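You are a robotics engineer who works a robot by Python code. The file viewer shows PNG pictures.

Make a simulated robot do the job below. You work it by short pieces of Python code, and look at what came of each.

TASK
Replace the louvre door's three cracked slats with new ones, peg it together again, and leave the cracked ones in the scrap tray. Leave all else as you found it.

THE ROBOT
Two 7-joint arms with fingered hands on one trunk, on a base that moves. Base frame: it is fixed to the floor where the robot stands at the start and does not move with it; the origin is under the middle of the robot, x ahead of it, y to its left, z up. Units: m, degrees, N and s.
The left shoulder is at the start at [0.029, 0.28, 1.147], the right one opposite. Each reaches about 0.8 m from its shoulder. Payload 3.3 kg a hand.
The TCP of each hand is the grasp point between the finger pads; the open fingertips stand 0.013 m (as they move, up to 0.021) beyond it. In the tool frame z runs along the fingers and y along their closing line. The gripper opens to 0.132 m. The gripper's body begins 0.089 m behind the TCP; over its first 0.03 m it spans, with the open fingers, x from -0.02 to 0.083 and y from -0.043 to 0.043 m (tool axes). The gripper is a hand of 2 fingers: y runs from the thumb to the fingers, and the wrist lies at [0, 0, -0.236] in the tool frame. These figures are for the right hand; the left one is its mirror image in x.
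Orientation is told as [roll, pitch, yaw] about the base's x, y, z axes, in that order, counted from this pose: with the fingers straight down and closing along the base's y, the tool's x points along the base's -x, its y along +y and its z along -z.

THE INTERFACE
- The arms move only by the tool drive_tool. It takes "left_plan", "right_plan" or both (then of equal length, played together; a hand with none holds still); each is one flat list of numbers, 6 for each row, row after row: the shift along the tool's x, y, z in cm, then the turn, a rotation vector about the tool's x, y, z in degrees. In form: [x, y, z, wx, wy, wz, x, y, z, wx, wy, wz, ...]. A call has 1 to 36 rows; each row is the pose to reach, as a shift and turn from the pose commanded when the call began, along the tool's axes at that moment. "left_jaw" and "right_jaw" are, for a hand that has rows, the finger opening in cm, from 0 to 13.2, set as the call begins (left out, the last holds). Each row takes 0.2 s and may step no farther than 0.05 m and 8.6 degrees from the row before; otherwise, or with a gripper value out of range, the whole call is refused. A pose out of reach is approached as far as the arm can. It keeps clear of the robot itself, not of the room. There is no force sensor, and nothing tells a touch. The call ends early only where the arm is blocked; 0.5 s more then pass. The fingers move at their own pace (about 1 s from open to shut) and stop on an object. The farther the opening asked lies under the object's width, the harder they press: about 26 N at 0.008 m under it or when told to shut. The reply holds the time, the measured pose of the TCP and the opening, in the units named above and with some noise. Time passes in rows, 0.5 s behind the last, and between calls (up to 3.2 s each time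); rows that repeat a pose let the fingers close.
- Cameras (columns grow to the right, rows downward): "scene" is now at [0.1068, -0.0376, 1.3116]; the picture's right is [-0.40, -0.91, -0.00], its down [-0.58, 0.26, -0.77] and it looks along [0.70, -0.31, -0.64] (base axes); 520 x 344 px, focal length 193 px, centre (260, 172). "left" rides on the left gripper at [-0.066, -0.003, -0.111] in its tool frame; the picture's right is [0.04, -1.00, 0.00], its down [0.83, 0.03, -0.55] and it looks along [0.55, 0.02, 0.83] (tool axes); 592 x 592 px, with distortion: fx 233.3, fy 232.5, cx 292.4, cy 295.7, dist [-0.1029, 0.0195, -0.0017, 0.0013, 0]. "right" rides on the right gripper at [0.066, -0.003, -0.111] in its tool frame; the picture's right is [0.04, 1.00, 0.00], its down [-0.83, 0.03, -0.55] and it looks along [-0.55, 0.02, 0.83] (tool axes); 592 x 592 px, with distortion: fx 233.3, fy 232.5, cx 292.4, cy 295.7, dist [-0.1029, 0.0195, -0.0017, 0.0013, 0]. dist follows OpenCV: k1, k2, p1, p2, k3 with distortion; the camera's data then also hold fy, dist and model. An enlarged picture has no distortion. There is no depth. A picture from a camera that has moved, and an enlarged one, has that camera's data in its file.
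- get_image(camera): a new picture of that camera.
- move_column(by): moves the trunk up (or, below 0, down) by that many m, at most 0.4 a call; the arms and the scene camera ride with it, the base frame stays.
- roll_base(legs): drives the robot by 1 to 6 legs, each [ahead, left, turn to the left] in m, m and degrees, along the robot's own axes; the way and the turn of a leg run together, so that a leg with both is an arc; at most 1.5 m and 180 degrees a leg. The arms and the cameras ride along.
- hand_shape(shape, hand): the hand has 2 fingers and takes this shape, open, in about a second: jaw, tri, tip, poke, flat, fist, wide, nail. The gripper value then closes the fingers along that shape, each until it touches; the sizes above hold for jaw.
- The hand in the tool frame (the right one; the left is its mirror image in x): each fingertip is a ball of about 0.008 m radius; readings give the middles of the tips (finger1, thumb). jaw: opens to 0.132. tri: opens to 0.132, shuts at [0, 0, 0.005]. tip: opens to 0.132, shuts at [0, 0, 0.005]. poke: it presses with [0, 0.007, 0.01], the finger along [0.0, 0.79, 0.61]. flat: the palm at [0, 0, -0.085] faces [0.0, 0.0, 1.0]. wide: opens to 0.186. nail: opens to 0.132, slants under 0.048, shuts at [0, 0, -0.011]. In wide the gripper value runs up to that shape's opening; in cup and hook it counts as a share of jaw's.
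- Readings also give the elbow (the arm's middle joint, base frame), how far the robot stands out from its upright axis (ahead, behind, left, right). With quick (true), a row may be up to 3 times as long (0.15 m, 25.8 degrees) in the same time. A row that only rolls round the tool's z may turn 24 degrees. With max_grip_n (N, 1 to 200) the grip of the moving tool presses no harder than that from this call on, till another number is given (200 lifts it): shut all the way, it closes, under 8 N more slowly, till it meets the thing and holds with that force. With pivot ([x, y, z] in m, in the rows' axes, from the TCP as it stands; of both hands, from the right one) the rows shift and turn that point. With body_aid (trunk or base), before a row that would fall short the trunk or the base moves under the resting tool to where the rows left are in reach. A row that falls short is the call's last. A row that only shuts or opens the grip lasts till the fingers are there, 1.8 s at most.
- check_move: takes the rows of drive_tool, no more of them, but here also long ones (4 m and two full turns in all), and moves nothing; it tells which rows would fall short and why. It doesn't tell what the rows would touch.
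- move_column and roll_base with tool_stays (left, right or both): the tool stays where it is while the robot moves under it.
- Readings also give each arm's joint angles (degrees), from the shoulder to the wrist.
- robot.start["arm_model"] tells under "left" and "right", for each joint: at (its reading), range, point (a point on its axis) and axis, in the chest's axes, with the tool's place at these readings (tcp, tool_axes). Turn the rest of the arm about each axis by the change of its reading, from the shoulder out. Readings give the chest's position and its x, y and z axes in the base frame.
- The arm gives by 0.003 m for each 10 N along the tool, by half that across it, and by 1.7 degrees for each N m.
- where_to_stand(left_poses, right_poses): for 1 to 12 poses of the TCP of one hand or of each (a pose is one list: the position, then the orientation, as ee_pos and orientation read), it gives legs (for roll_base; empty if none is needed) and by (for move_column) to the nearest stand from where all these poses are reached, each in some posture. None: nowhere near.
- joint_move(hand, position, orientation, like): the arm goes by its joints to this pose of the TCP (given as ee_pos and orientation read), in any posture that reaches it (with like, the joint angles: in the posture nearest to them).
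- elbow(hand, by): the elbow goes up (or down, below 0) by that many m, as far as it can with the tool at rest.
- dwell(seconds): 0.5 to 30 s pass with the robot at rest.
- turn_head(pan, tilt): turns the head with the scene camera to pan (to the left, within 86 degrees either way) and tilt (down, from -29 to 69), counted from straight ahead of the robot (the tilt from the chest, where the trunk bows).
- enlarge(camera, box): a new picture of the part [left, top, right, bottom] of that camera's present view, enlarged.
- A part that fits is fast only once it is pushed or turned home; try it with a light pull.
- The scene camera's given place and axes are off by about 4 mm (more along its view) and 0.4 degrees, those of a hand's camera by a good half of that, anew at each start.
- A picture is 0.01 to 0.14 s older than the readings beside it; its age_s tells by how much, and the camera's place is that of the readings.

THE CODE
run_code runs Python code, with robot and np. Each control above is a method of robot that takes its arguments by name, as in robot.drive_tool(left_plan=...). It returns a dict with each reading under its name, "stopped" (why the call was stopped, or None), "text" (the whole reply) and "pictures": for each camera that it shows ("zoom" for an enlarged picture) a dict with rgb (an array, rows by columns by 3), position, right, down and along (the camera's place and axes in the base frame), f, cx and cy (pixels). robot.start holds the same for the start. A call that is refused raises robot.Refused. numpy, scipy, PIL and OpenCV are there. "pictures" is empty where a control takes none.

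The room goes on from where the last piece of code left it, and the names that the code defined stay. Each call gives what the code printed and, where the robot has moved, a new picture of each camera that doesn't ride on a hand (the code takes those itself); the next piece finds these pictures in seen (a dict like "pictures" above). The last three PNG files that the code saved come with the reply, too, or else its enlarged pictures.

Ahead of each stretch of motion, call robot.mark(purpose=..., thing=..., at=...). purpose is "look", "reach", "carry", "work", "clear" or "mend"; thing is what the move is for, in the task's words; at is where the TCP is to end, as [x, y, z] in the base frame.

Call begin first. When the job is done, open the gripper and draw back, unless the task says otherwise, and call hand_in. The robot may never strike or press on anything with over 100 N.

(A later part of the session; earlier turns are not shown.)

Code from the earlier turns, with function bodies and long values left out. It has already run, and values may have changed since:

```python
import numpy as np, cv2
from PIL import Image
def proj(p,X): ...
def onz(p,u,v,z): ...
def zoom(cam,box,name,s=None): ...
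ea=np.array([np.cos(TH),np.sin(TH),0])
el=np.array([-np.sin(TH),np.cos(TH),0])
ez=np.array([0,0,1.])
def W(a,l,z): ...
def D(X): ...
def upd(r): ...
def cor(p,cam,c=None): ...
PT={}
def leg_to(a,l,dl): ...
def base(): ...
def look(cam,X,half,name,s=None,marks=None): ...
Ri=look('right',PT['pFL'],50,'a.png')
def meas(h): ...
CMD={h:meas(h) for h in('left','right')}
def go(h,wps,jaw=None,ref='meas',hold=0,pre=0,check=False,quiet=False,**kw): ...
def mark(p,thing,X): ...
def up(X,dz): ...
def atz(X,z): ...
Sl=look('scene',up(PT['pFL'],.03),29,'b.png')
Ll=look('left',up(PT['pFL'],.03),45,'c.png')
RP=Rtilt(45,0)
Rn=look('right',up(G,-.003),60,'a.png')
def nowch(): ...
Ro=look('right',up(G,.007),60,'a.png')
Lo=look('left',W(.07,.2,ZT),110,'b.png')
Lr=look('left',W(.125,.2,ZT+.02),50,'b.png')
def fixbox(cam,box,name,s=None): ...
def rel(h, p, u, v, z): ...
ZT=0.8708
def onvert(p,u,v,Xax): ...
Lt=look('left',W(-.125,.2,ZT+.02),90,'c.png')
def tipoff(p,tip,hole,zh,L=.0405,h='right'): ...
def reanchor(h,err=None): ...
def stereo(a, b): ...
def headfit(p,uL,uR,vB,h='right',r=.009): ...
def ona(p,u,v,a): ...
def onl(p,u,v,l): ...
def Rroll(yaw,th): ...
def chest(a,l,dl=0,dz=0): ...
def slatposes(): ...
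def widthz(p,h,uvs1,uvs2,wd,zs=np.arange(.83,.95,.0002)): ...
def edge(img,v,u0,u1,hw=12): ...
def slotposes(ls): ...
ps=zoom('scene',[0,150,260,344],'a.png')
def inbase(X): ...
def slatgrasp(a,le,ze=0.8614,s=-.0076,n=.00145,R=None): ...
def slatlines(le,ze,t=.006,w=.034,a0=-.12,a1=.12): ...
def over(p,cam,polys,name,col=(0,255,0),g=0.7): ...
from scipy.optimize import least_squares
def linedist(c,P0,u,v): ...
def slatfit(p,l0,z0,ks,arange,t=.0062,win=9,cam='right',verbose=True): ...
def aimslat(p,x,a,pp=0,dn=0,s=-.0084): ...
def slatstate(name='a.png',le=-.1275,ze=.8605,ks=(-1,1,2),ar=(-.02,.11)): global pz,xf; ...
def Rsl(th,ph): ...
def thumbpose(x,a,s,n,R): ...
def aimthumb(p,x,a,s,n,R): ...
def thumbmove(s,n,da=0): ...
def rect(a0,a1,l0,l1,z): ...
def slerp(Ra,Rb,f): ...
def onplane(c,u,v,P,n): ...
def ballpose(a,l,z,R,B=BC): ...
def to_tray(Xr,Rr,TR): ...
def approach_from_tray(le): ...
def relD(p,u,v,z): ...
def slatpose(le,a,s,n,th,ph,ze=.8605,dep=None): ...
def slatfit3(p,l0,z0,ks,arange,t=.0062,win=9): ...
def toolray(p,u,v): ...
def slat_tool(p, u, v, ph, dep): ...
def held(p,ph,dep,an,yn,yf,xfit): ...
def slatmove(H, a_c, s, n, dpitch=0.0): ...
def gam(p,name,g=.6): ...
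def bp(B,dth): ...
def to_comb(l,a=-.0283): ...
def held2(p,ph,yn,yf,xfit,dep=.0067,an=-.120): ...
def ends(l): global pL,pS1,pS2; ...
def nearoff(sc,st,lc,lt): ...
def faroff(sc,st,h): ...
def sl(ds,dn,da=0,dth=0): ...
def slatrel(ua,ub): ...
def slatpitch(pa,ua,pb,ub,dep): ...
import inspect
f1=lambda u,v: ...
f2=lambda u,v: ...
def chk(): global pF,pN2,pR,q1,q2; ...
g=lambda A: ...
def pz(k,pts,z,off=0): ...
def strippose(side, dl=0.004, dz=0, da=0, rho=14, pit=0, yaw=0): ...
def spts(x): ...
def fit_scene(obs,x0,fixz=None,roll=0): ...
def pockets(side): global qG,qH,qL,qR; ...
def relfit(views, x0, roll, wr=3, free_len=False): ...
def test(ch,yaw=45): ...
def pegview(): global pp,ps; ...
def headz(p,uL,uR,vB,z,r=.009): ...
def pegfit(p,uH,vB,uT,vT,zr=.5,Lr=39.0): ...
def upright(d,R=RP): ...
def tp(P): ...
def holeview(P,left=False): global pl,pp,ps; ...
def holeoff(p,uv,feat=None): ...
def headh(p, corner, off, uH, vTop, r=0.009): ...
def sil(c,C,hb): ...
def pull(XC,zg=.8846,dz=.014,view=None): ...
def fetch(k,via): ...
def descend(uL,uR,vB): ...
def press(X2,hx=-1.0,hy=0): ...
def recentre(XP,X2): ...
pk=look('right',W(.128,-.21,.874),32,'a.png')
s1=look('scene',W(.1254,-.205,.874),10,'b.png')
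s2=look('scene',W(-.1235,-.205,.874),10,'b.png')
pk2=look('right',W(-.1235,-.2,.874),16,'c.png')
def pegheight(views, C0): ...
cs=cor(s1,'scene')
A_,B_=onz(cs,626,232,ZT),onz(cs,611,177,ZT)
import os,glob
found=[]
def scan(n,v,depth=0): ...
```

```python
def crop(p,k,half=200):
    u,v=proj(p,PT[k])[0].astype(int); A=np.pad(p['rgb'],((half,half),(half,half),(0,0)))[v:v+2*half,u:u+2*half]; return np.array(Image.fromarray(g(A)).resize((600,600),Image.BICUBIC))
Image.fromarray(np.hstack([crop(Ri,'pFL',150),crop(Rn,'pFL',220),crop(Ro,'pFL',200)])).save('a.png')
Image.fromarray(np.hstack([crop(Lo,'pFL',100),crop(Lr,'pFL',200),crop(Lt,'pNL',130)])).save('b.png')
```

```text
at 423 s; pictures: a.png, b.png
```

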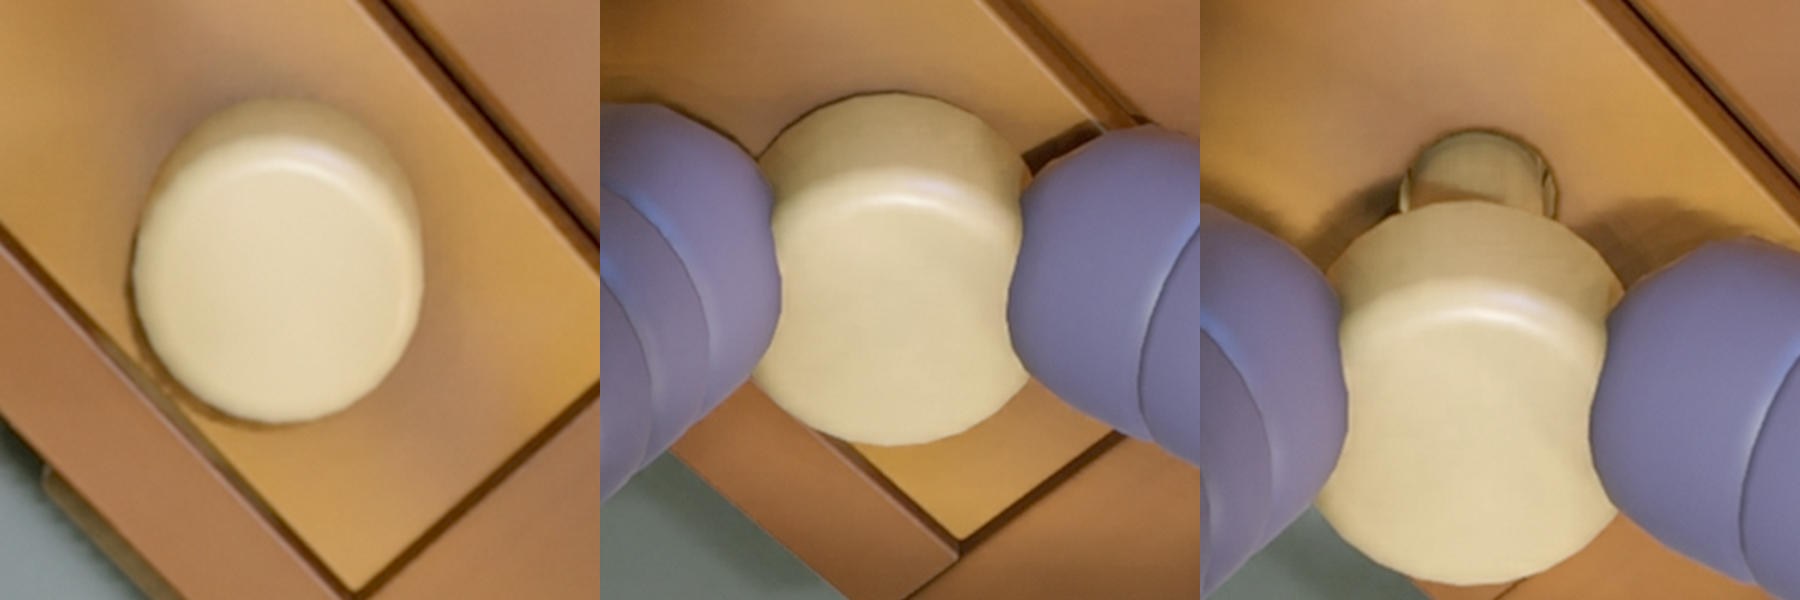

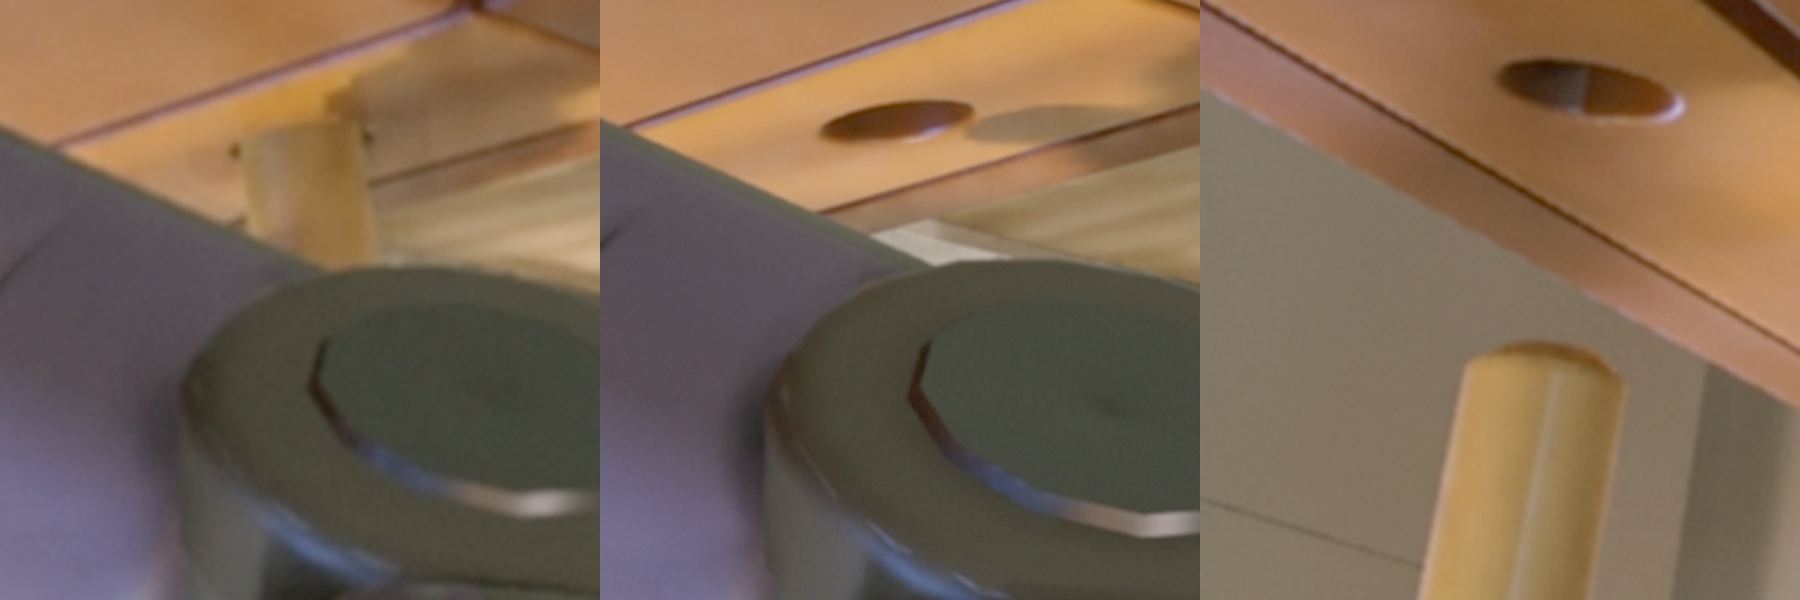

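```python
def cropS(p,k,half,s):
    u,v=proj(p,PT[k])[0].astype(int); A=np.pad(p['rgb'],((half,half),(half,half),(0,0)))[v:v+2*half,u:u+2*half]; print(u-half,v-half,s)
    return np.array(Image.fromarray(g(A)).resize((2*half*s,2*half*s),Image.BICUBIC))
Image.fromarray(cropS(Ri,'pFL',300,1)).save('a.png'); Image.fromarray(cropS(Ll,'pFL',150,4)).save('b.png'); Image.fromarray(cropS(Sl,'pFL',130,4)).save('c.png')
print(Ri['rgb'].shape,Ll['rgb'].shape,Sl['rgb'].shape)
```

```text
133 212 1
256 161 4
390 313 4
(888, 888, 3) (888, 888, 3) (688, 1040, 3)
at 423 s; pictures: a.png, b.png, c.png
```

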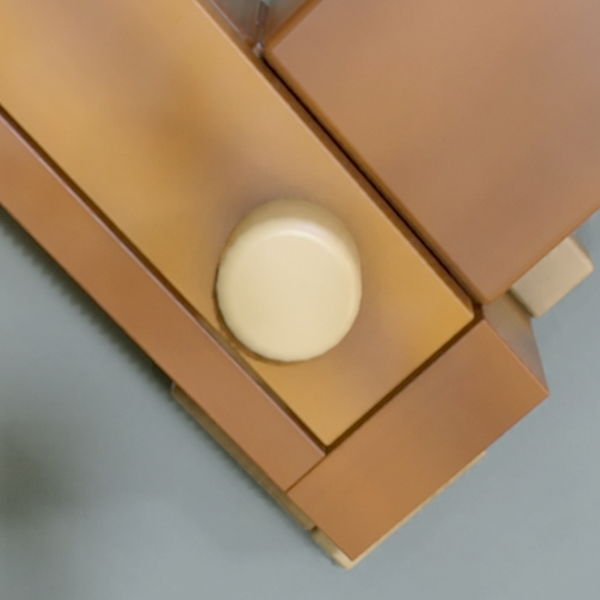

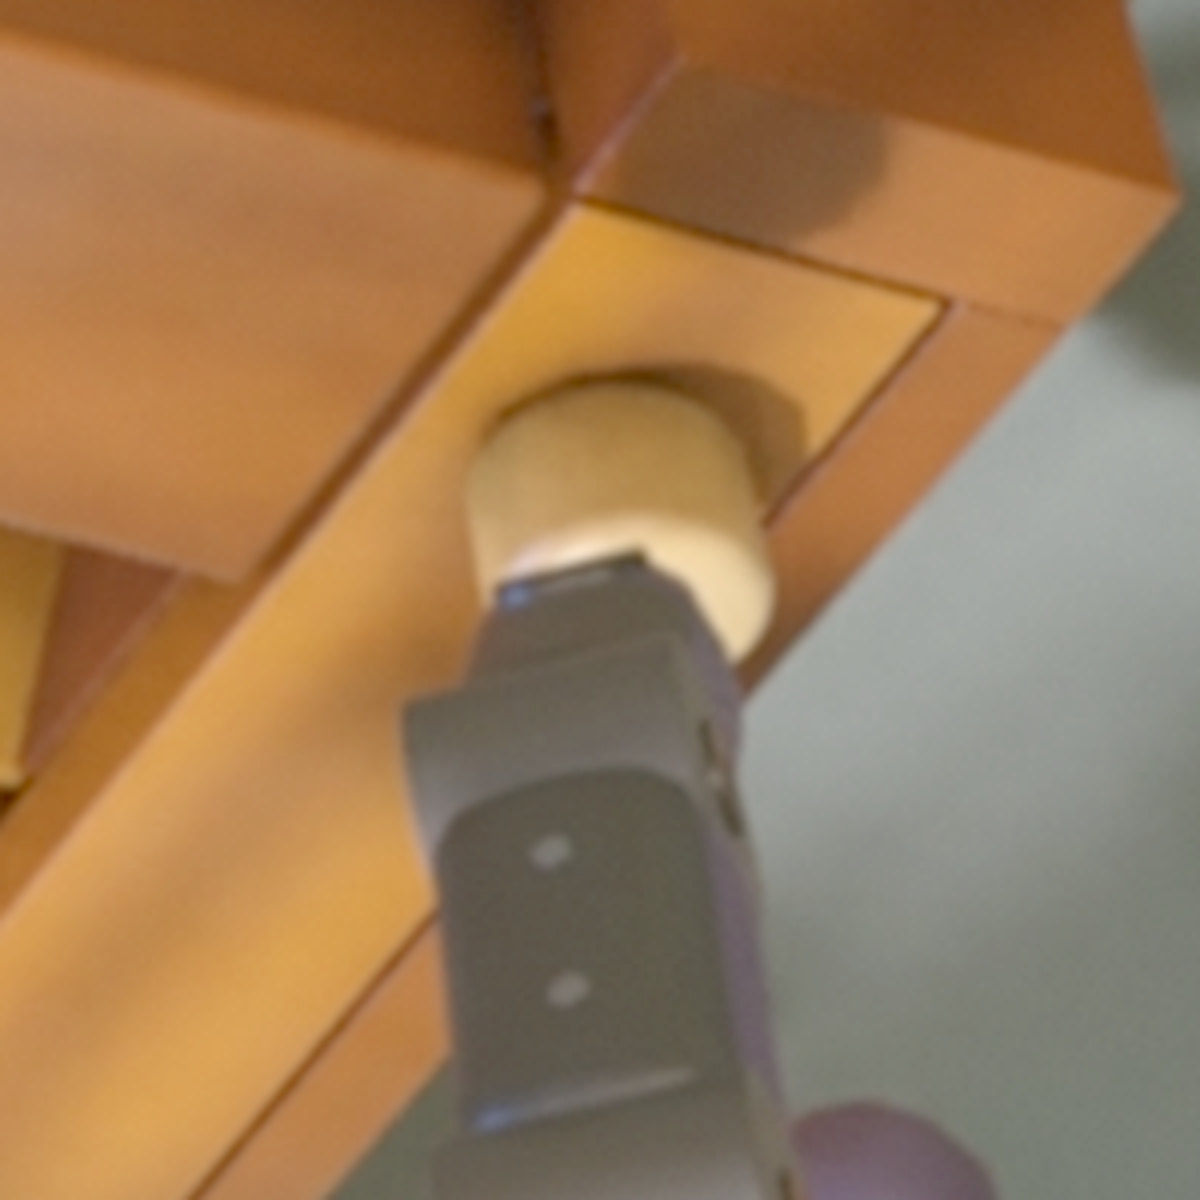

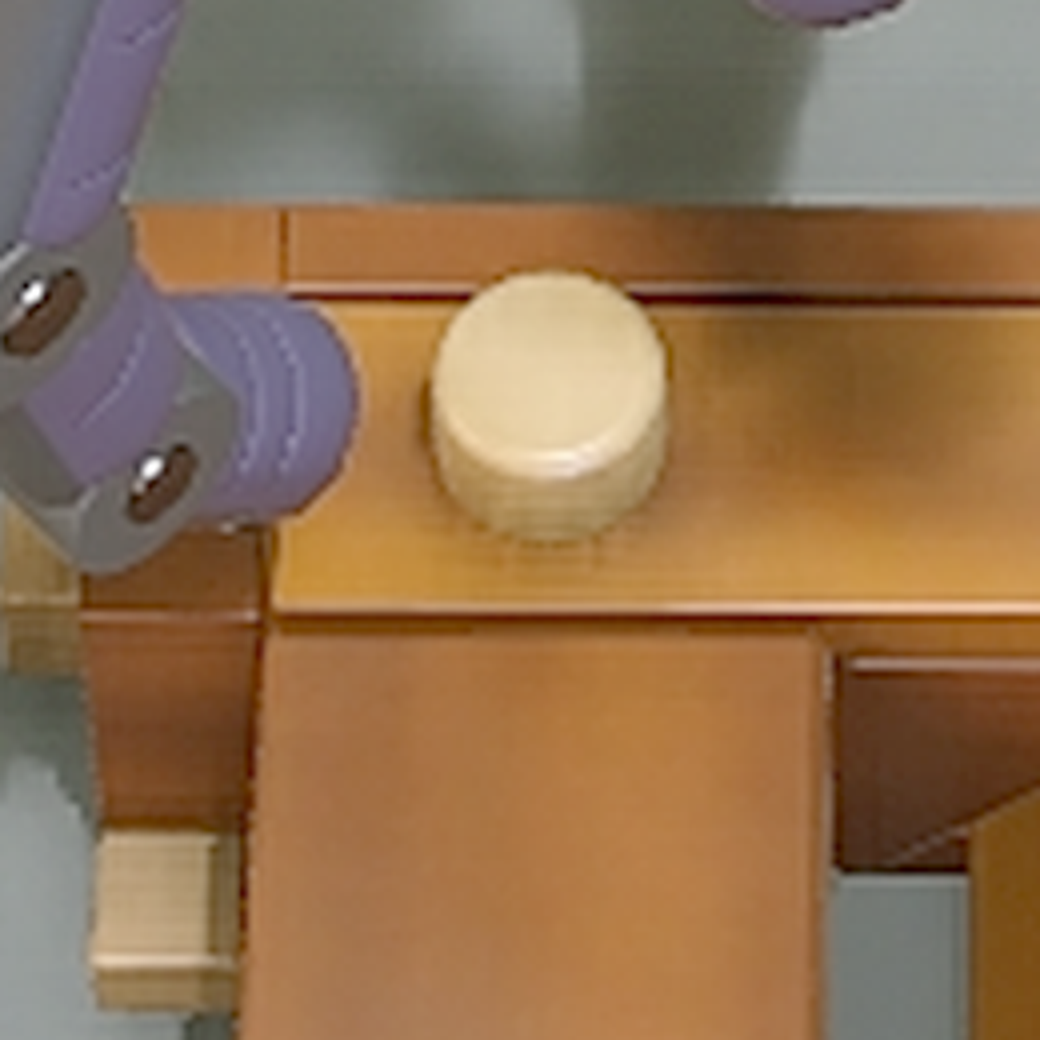

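```python
fR=lambda u,v:(133+u,212+v); fL=lambda u,v:(256+u/4,161+v/4); fS=lambda u,v:(390+u/4,313+v/4)
A_,B_,C_=W(.1394,.222,ZT),W(.1472,.2221,ZT),W(.1116,.222,ZT)
def e_(f,**k): return {n:(f(v,0)[0] if n in 'lr' else f(0,v)[1]) for n,v in k.items()}
pegheight([(Ri,'right',[(A_,fR(326,453)),(B_,fR(286,490))],e_(fR,l=217,r=362,t=198,b=361)),
(Ll,'left',[(A_,fL(957,300)),(B_,fL(1072,328))],e_(fL,l=466,r=776,t=378)),
(Sl,'scene',[(A_,fS(285,284)),(B_,fS(285,207))],e_(fS,l=431,r=668,t=270,b=545))],W(.1253,.2003,ZT))
```

```text
da,dl,gap mm [0.36 0.07 0.8 ] res [ 0.5 -0.2 -0.7 -0.7  1.5  0.3  0.2 -0.4 -0.8  0.2 -1.1]
at 423 s; pictures: none, as the robot has not moved
```

```python
G1=descend(248,457,660)
```

```text
[-0.75 -0.53 22.76] (array([-1.02, -0.46]), array([ 0.4, -0.4, -0. ]), np.float64(23.3))
right at [ 0.1297 -0.3107  0.8731] err mm [ 0.  -2.6 -0.5] deg [ 0.    0.23 -0.28] grip 0.033 q [ 60  58 -97  74 -54  -6  -9] t 423.9
at 424 s; pictures: scene, a.png, b.png
```

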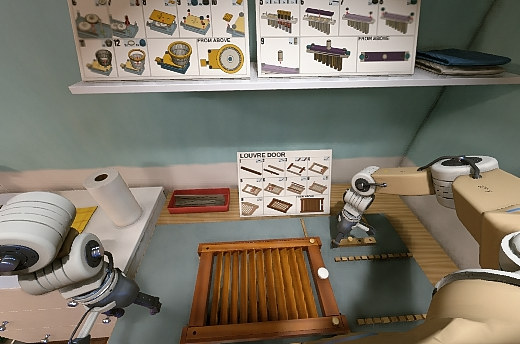

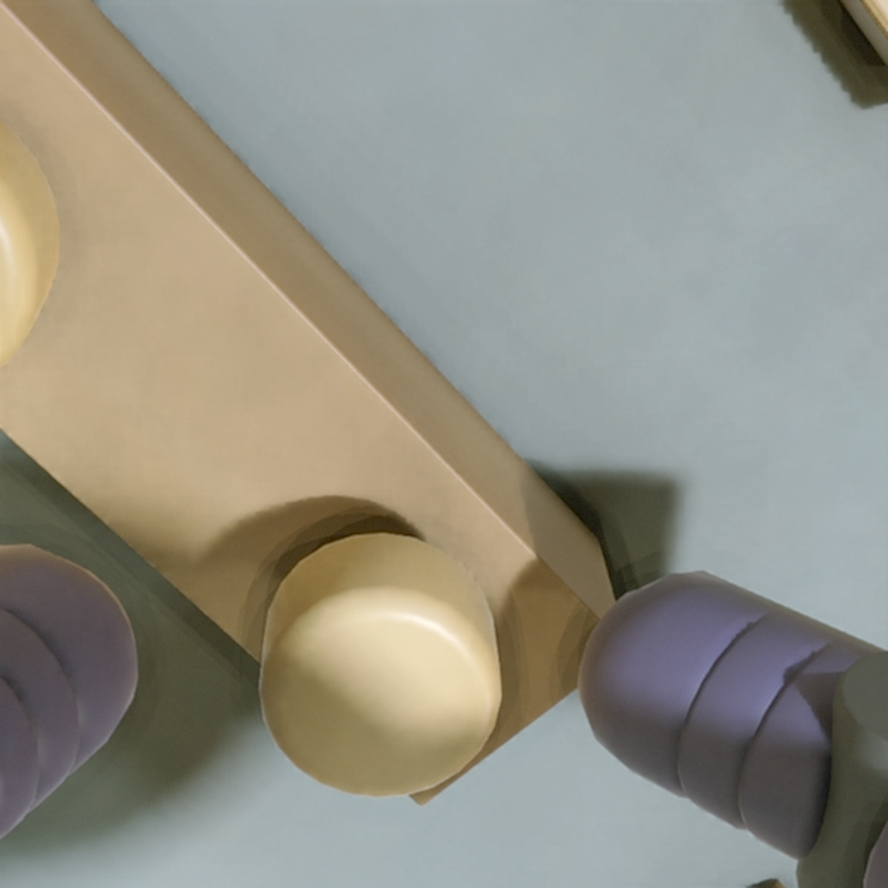

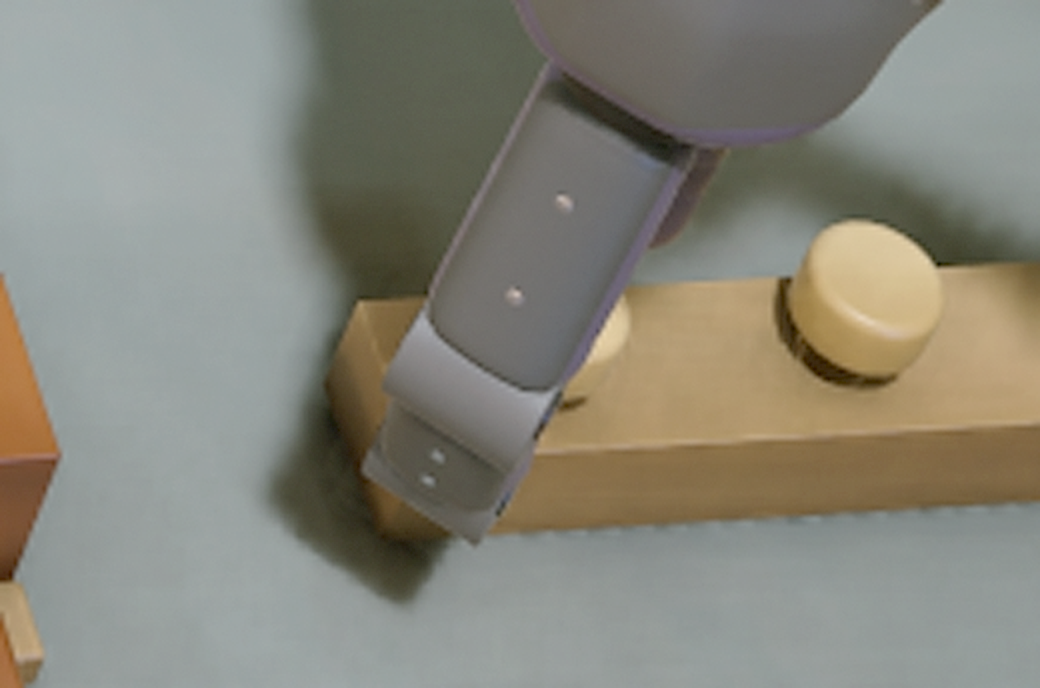

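```python
c=headfit(pp,260,501,796); print(c.round(2)); zr=c[2]
G1=G1+RP@np.array([0,.0012,0])
r=go('right',[(G1,RP,.002)],jaw=0,ref='cmd',hold=1,max_grip_n=15)
mark('carry','peg',W(.125,.2,.89))
r=go('right',[(up(G1,.008),RP,.005),(up(G1,.04),RP,.014),(up(G1,.072)+.015*el,RP,.02)],ref='cmd')
pegview()
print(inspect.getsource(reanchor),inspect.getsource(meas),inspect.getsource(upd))
print(test(chest(-.35,.16,24.5,.045))); print(leg_to(-.35,.16,24.5))
```

```text
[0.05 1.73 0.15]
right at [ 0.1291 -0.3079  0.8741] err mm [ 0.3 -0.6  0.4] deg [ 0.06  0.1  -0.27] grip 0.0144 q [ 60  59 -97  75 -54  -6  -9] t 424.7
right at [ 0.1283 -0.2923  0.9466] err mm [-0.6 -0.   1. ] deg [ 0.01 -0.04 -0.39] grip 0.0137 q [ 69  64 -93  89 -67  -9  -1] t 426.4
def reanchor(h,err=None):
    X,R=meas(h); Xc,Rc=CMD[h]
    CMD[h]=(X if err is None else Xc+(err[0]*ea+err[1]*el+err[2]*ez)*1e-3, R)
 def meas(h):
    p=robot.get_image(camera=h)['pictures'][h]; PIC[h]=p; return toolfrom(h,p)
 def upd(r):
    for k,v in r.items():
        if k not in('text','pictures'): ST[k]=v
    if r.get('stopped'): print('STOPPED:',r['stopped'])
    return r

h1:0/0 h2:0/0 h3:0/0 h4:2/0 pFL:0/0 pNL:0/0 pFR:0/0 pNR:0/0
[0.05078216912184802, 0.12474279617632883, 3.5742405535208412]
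at 426 s; pictures: scene, a.png, b.png
```

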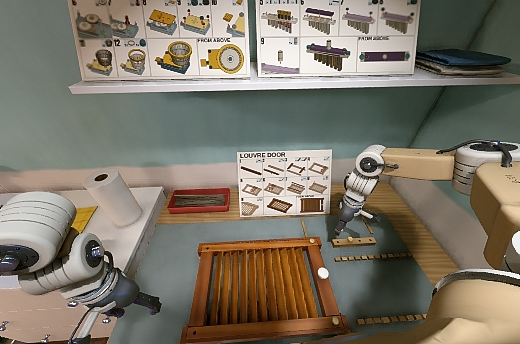

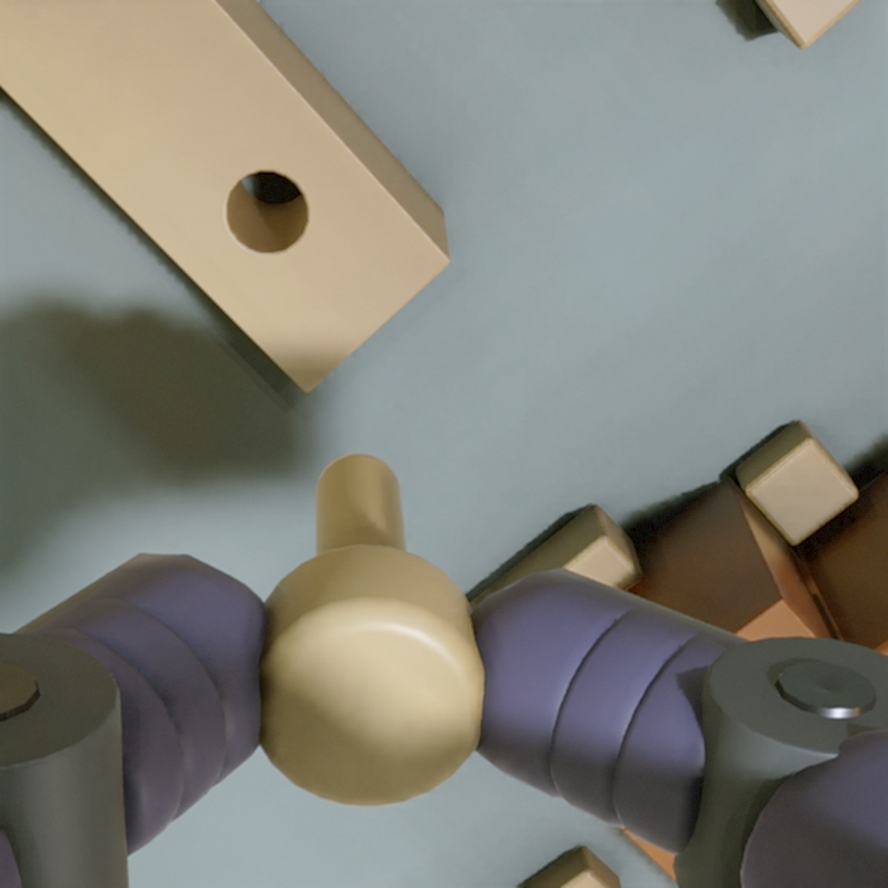

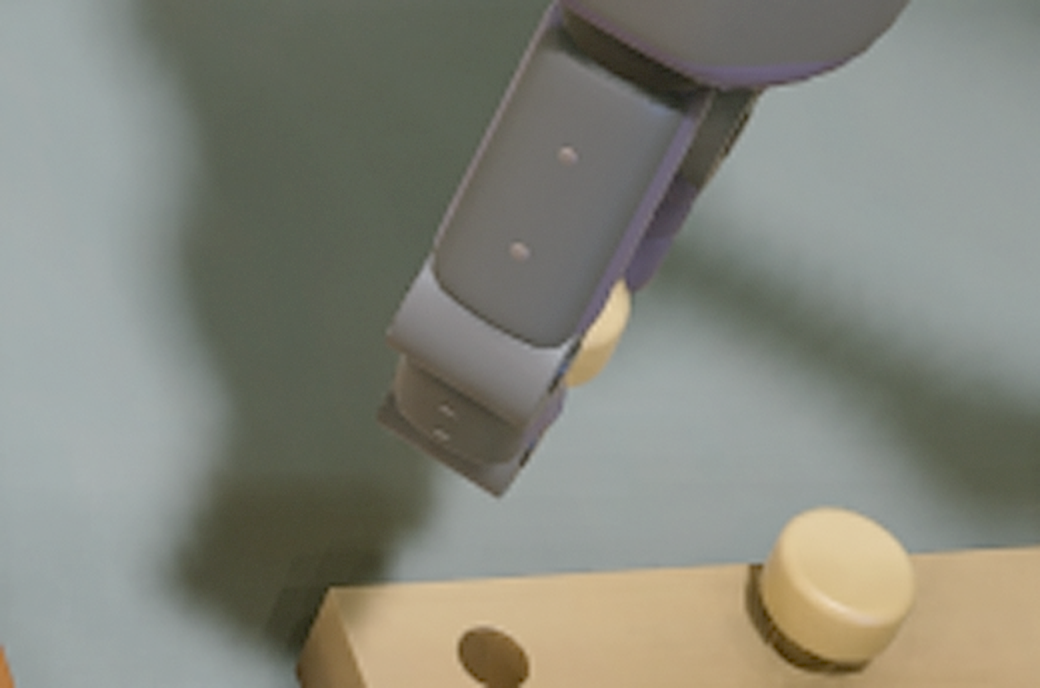

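```python
Hc,T,d=pegfit(pp,372,805,359,455,zr=zr); TT=T*1e-3; RU=upright(d)
lg=leg_to(-.35,.16,24.5)
r=upd(robot.roll_base(legs=[lg])); base()
for hh in ('left','right'): CMD[hh]=meas(hh); print(hh,D(CMD[hh][0]))
sA=look('scene',W(.125,.205,.872),12,'a.png'); sB=look('scene',W(-.124,.205,.872),12,'a.png')
Image.fromarray(g(np.vstack([sA['rgb'],sB['rgb']]))).save('a.png')
pegview(); Image.fromarray(g(np.vstack([sA['rgb'],sB['rgb']]))).save('b.png')
print(test(nowch()))
```

```text
head [-0.78  1.14  0.15] tip [-1.15 -0.04 39.13] tilt x,y deg [-0.5 -1.7] tip width px 84.7
base [-0.3498  0.1575] 24.4 [0.3431, -0.1284, 32.3]
left [-0.1317  0.4398  1.0486]
right [ 0.1472 -0.1276  0.9471]
h1:0/0 h2:0/0 h3:0/0 h4:4/0 pFL:0/0 pNL:0/0 pFR:0/0 pNR:0/0
at 428 s; pictures: scene, a.png, b.png
```

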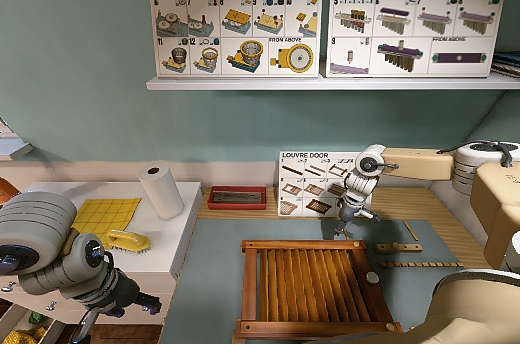

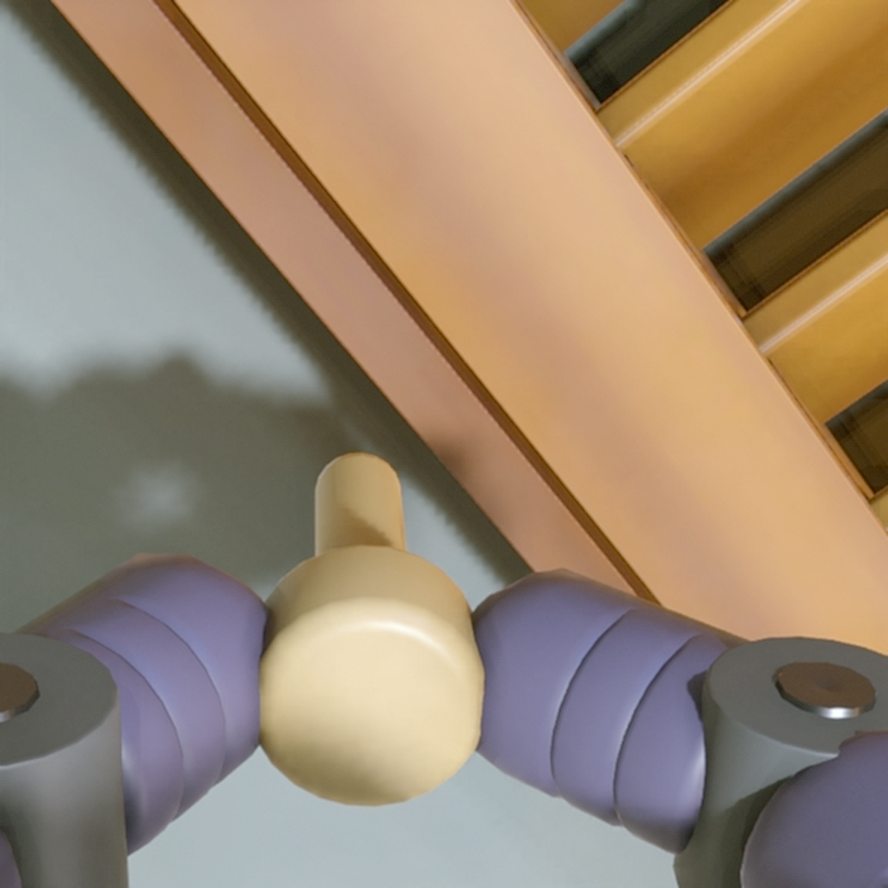

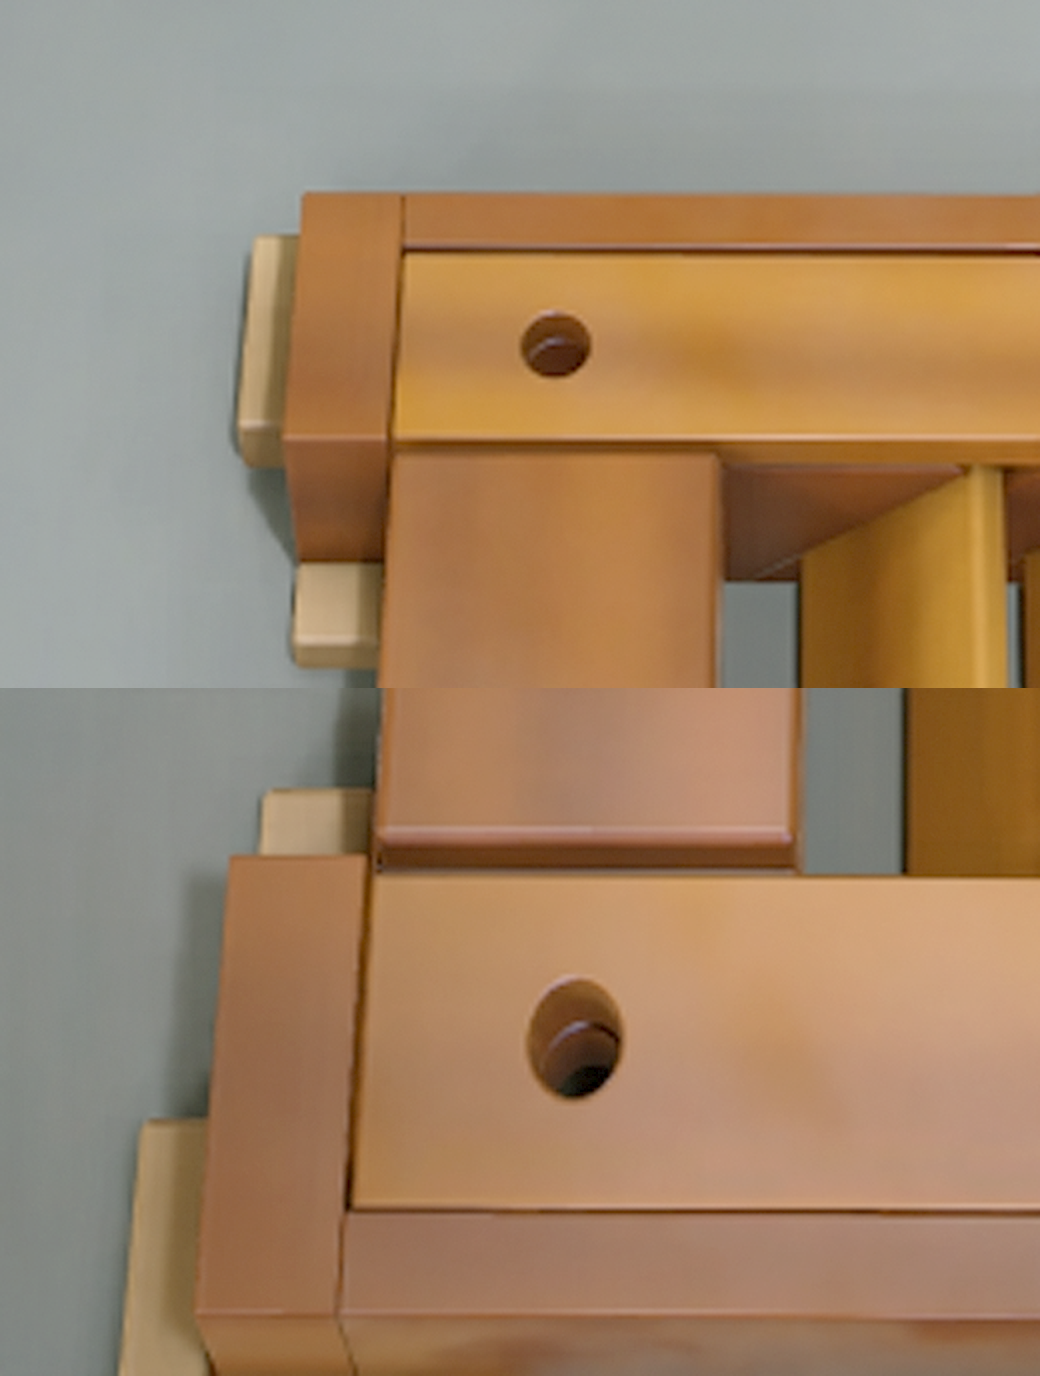

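```python
cA,cB=cor(sA,'scene'),cor(sB,'scene')
HFL=onz(cA,556,344,ZT); HNL=onz(cB,576,1038-688,ZT)
print(D(HFL),D(onz(cA,304,193,ZT)),D(HNL),D(onz(cB,196,1314-688,ZT)))
HO=HFL
X0,R0=CMD['right']
wpB=[(W(.14,-.08,.947),slerp(R0,RU,.2),.03),(W(.127,.14,.94),RU,.048),(tp(up(HO,.018))-.012*el,RU,.025),(tp(up(HO,.007)),RU,.008)]
go('right',wpB,ref='cmd',check=True)
mark('carry','peg',tp(up(HO,-.02)))
r=go('right',wpB,ref='cmd',hold=2)
print(r['stopped'], [w for w in ('reach','short') if w in r['text']])
holeview(HO,left=14)
```

```text
[0.1255 0.2003 0.8708] [0.1475 0.2357 0.8708] [-0.1249  0.1997  0.8708] [-0.1461  0.2351  0.8708]
13 every row is in reach
right fingertips at the last pose, as now bent (base frame): [[0.796, -0.014, 0.912], [0.819, -0.03, 0.912]]
right at [0.1243 0.1986 0.9171] err mm [-1.5 -0.3  0.2] deg [-0.16  0.02  0.08] grip 0.0137 q [ 72   3 -99  41 -70  -3  18] t 432.1
None []
at 432 s; pictures: scene, a.png, b.png, c.png
```

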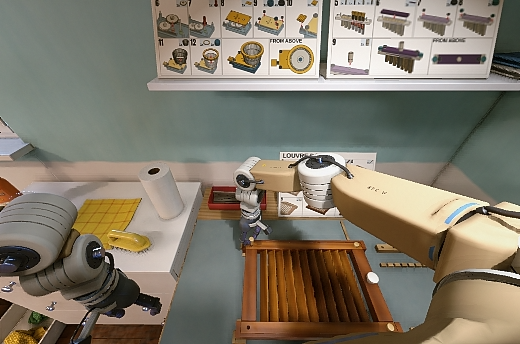

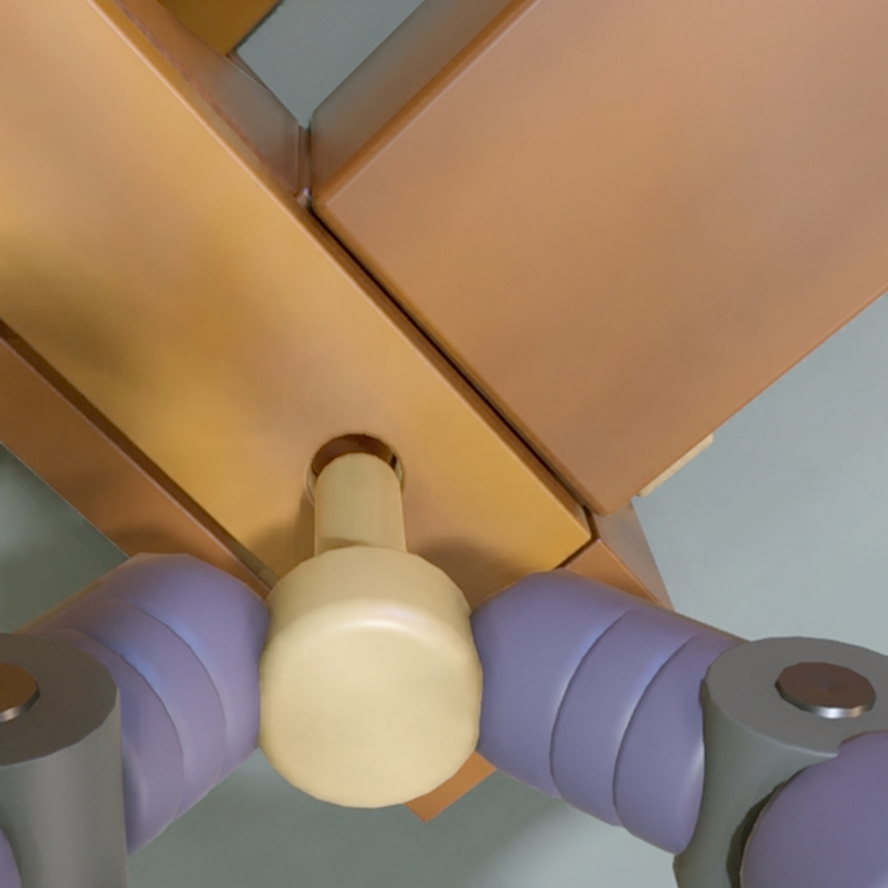

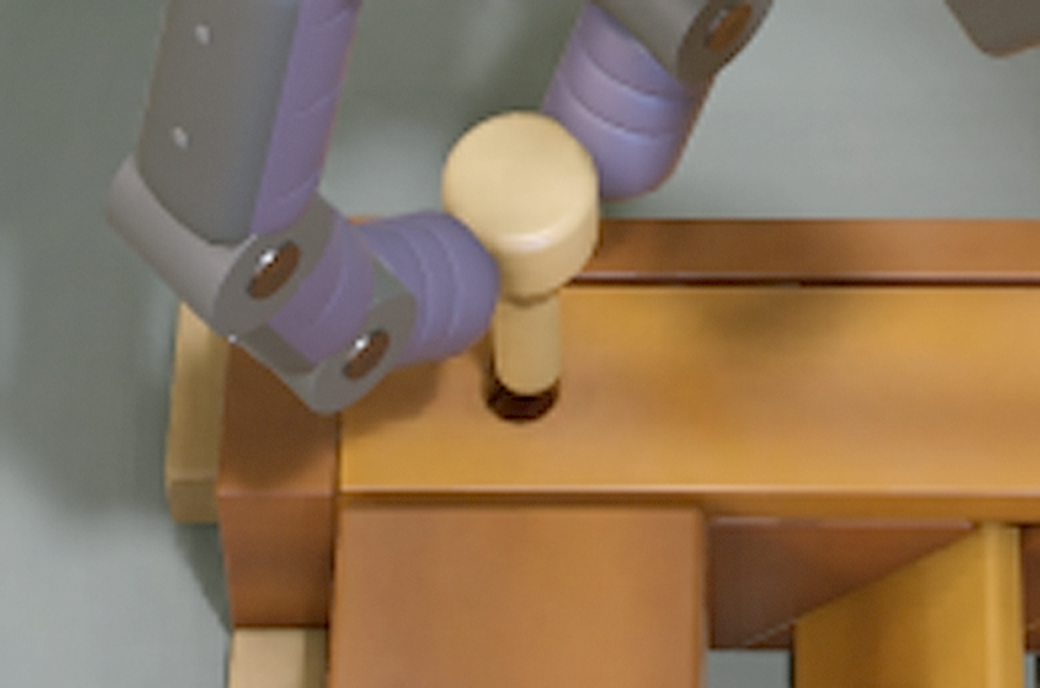

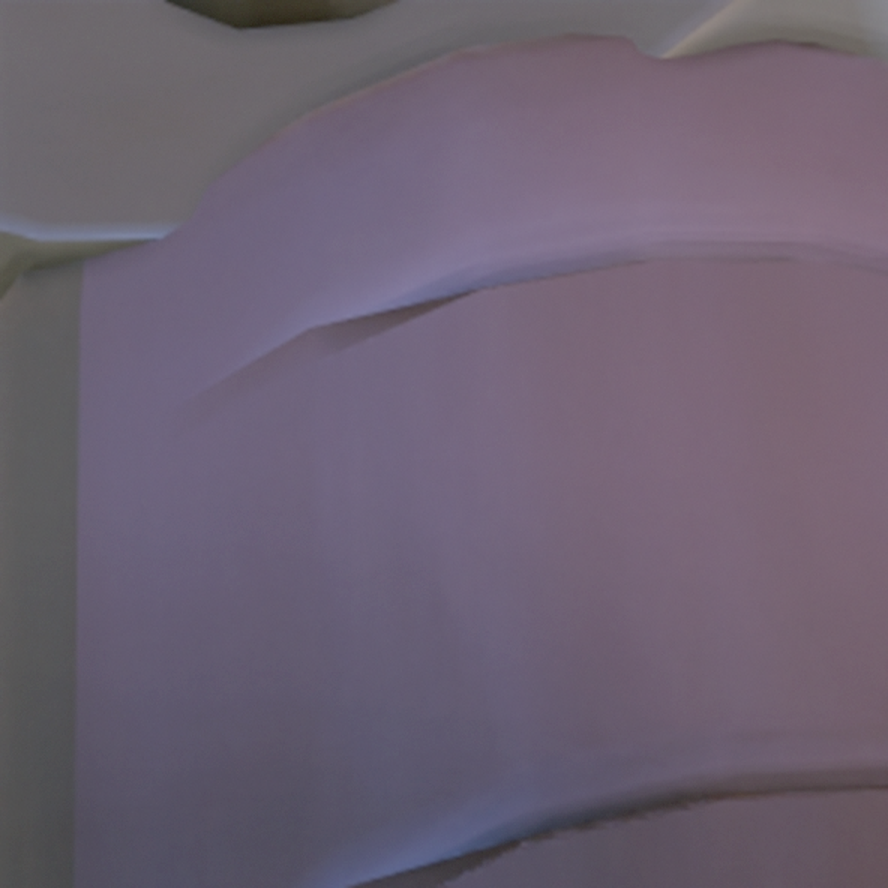

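```python
dd=stereo((pp,'right',(359,496),(355,481)),(ps,'scene',(528,368),(522,389)))
holeoff(pp,(355,481),[(599,538),(426,822)])
```

```text
hole-tip [ 1.18  0.94 -6.99] hole [0.1249 0.2005 0.8715] [0.0003, 0.0003] [0.0003, 0.0003]
dz -2 hole-tip [ 1.82  1.7  -9.21]  [-13.9  21.7] [22.2 35.8]
dz -1 hole-tip [ 1.55  1.37 -8.21]  [-13.9  21.6] [22.1 35.6]
dz 0 hole-tip [ 1.28  1.05 -7.21]  [-13.8  21.4] [22.  35.4]
dz 1 hole-tip [ 1.    0.72 -6.21]  [-13.7  21.3] [21.8 35.1]
dz 2 hole-tip [ 0.73  0.4  -5.21]  [-13.6  21.1] [21.7 34.9]
at 432 s; pictures: none, as the robot has not moved
```

```python
X0,_=CMD['right']; X1=X0+.0012*ea+.0008*el; X2=atz(X1,.8875)
mark('work','peg',X2)
r=go('right',[(X1-.002*ez,RU,.002),(X1-.012*ez,RU,.0035),(X2,RU,.004)],ref='cmd',hold=1,max_grip_n=15)
holeview(HO)
```

```text
right at [0.1256 0.2003 0.8911] err mm [-1.4  0.6  3.6] deg [-0.13 -0.02  0.11] grip 0.0139 q [  70   -3 -106   28  -65    4   14] t 434.1
at 434 s; pictures: scene, a.png, b.png
```

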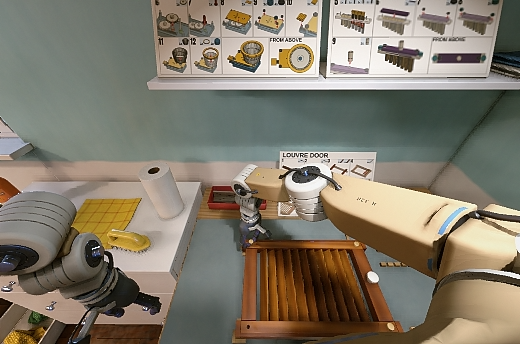

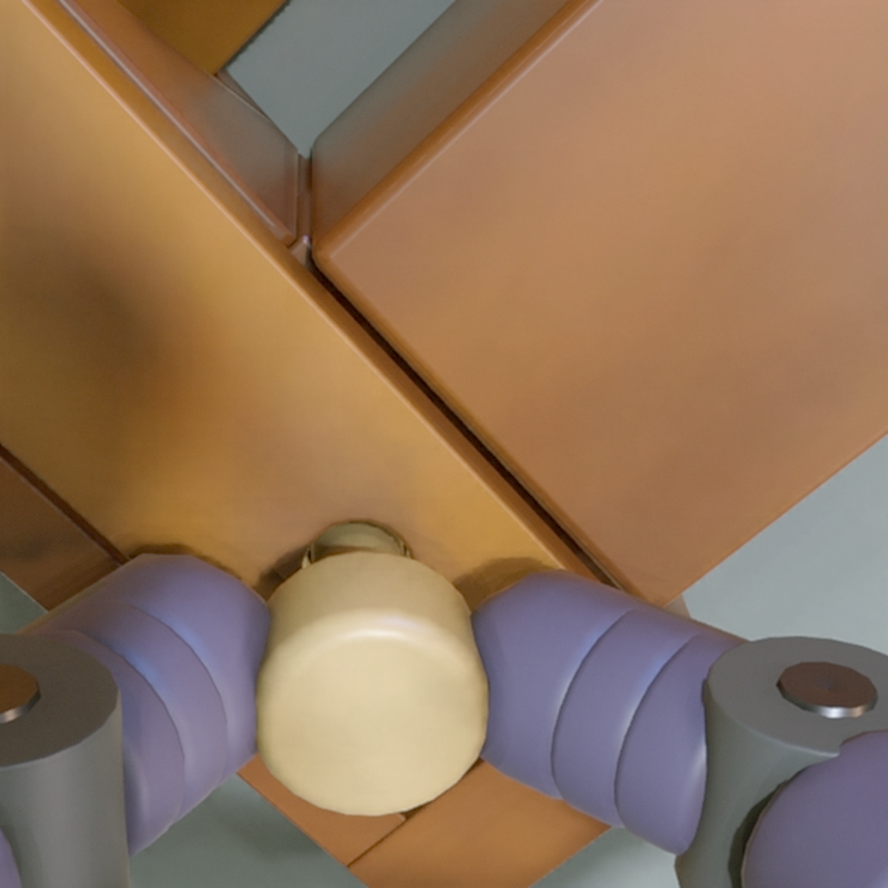

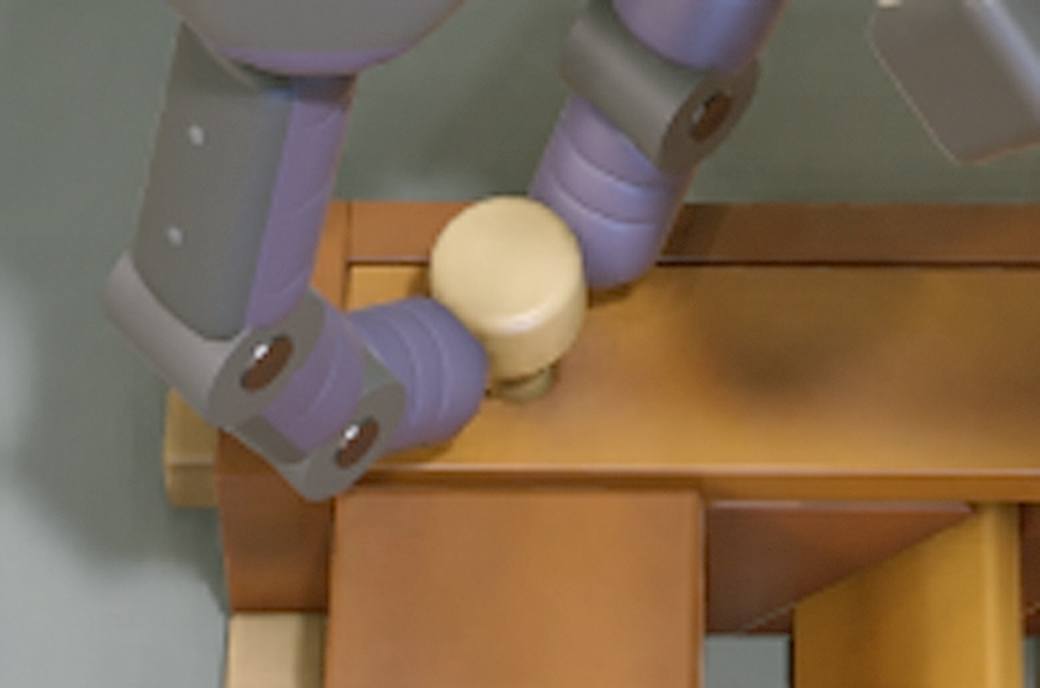

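```python
def press2(X2,hx=-1.0,hy=0,zc=.8835):
    XP=X2+RP@np.array([hx,hy,0])*1e-3
    mark('work','peg',atz(XP,.8956))
    r=go('right',[(atz(X2,.8905),RU,.004),(atz(X2,.8915),RU,.0006),(atz(XP,.912),RP,.012)],ref='cmd',jaw=2.6,max_grip_n=200,quiet=True)
    q=zoom('right',[242,190,362,310],'c.png'); gam(q,'c.png')
    r=go('right',[(atz(XP,zc),RP,.003)],ref='cmd',jaw=0,pre=2,hold=2,max_grip_n=200); print(r['stopped'],[w for w in ('reach','short') if w in r['text']])
    return XP
XP=press2(X2,-1.0,.6)
holeview(HO)
```

```text
right at [0.1249 0.2021 0.895 ] err mm [-2.3  1.2 11.5] deg [-0.31 -0.26  0.08] grip 0.0001 q [  70   -3 -105   31  -66    0   16] t 439.7
None []
at 440 s; pictures: scene, c.png, a.png, b.png
```

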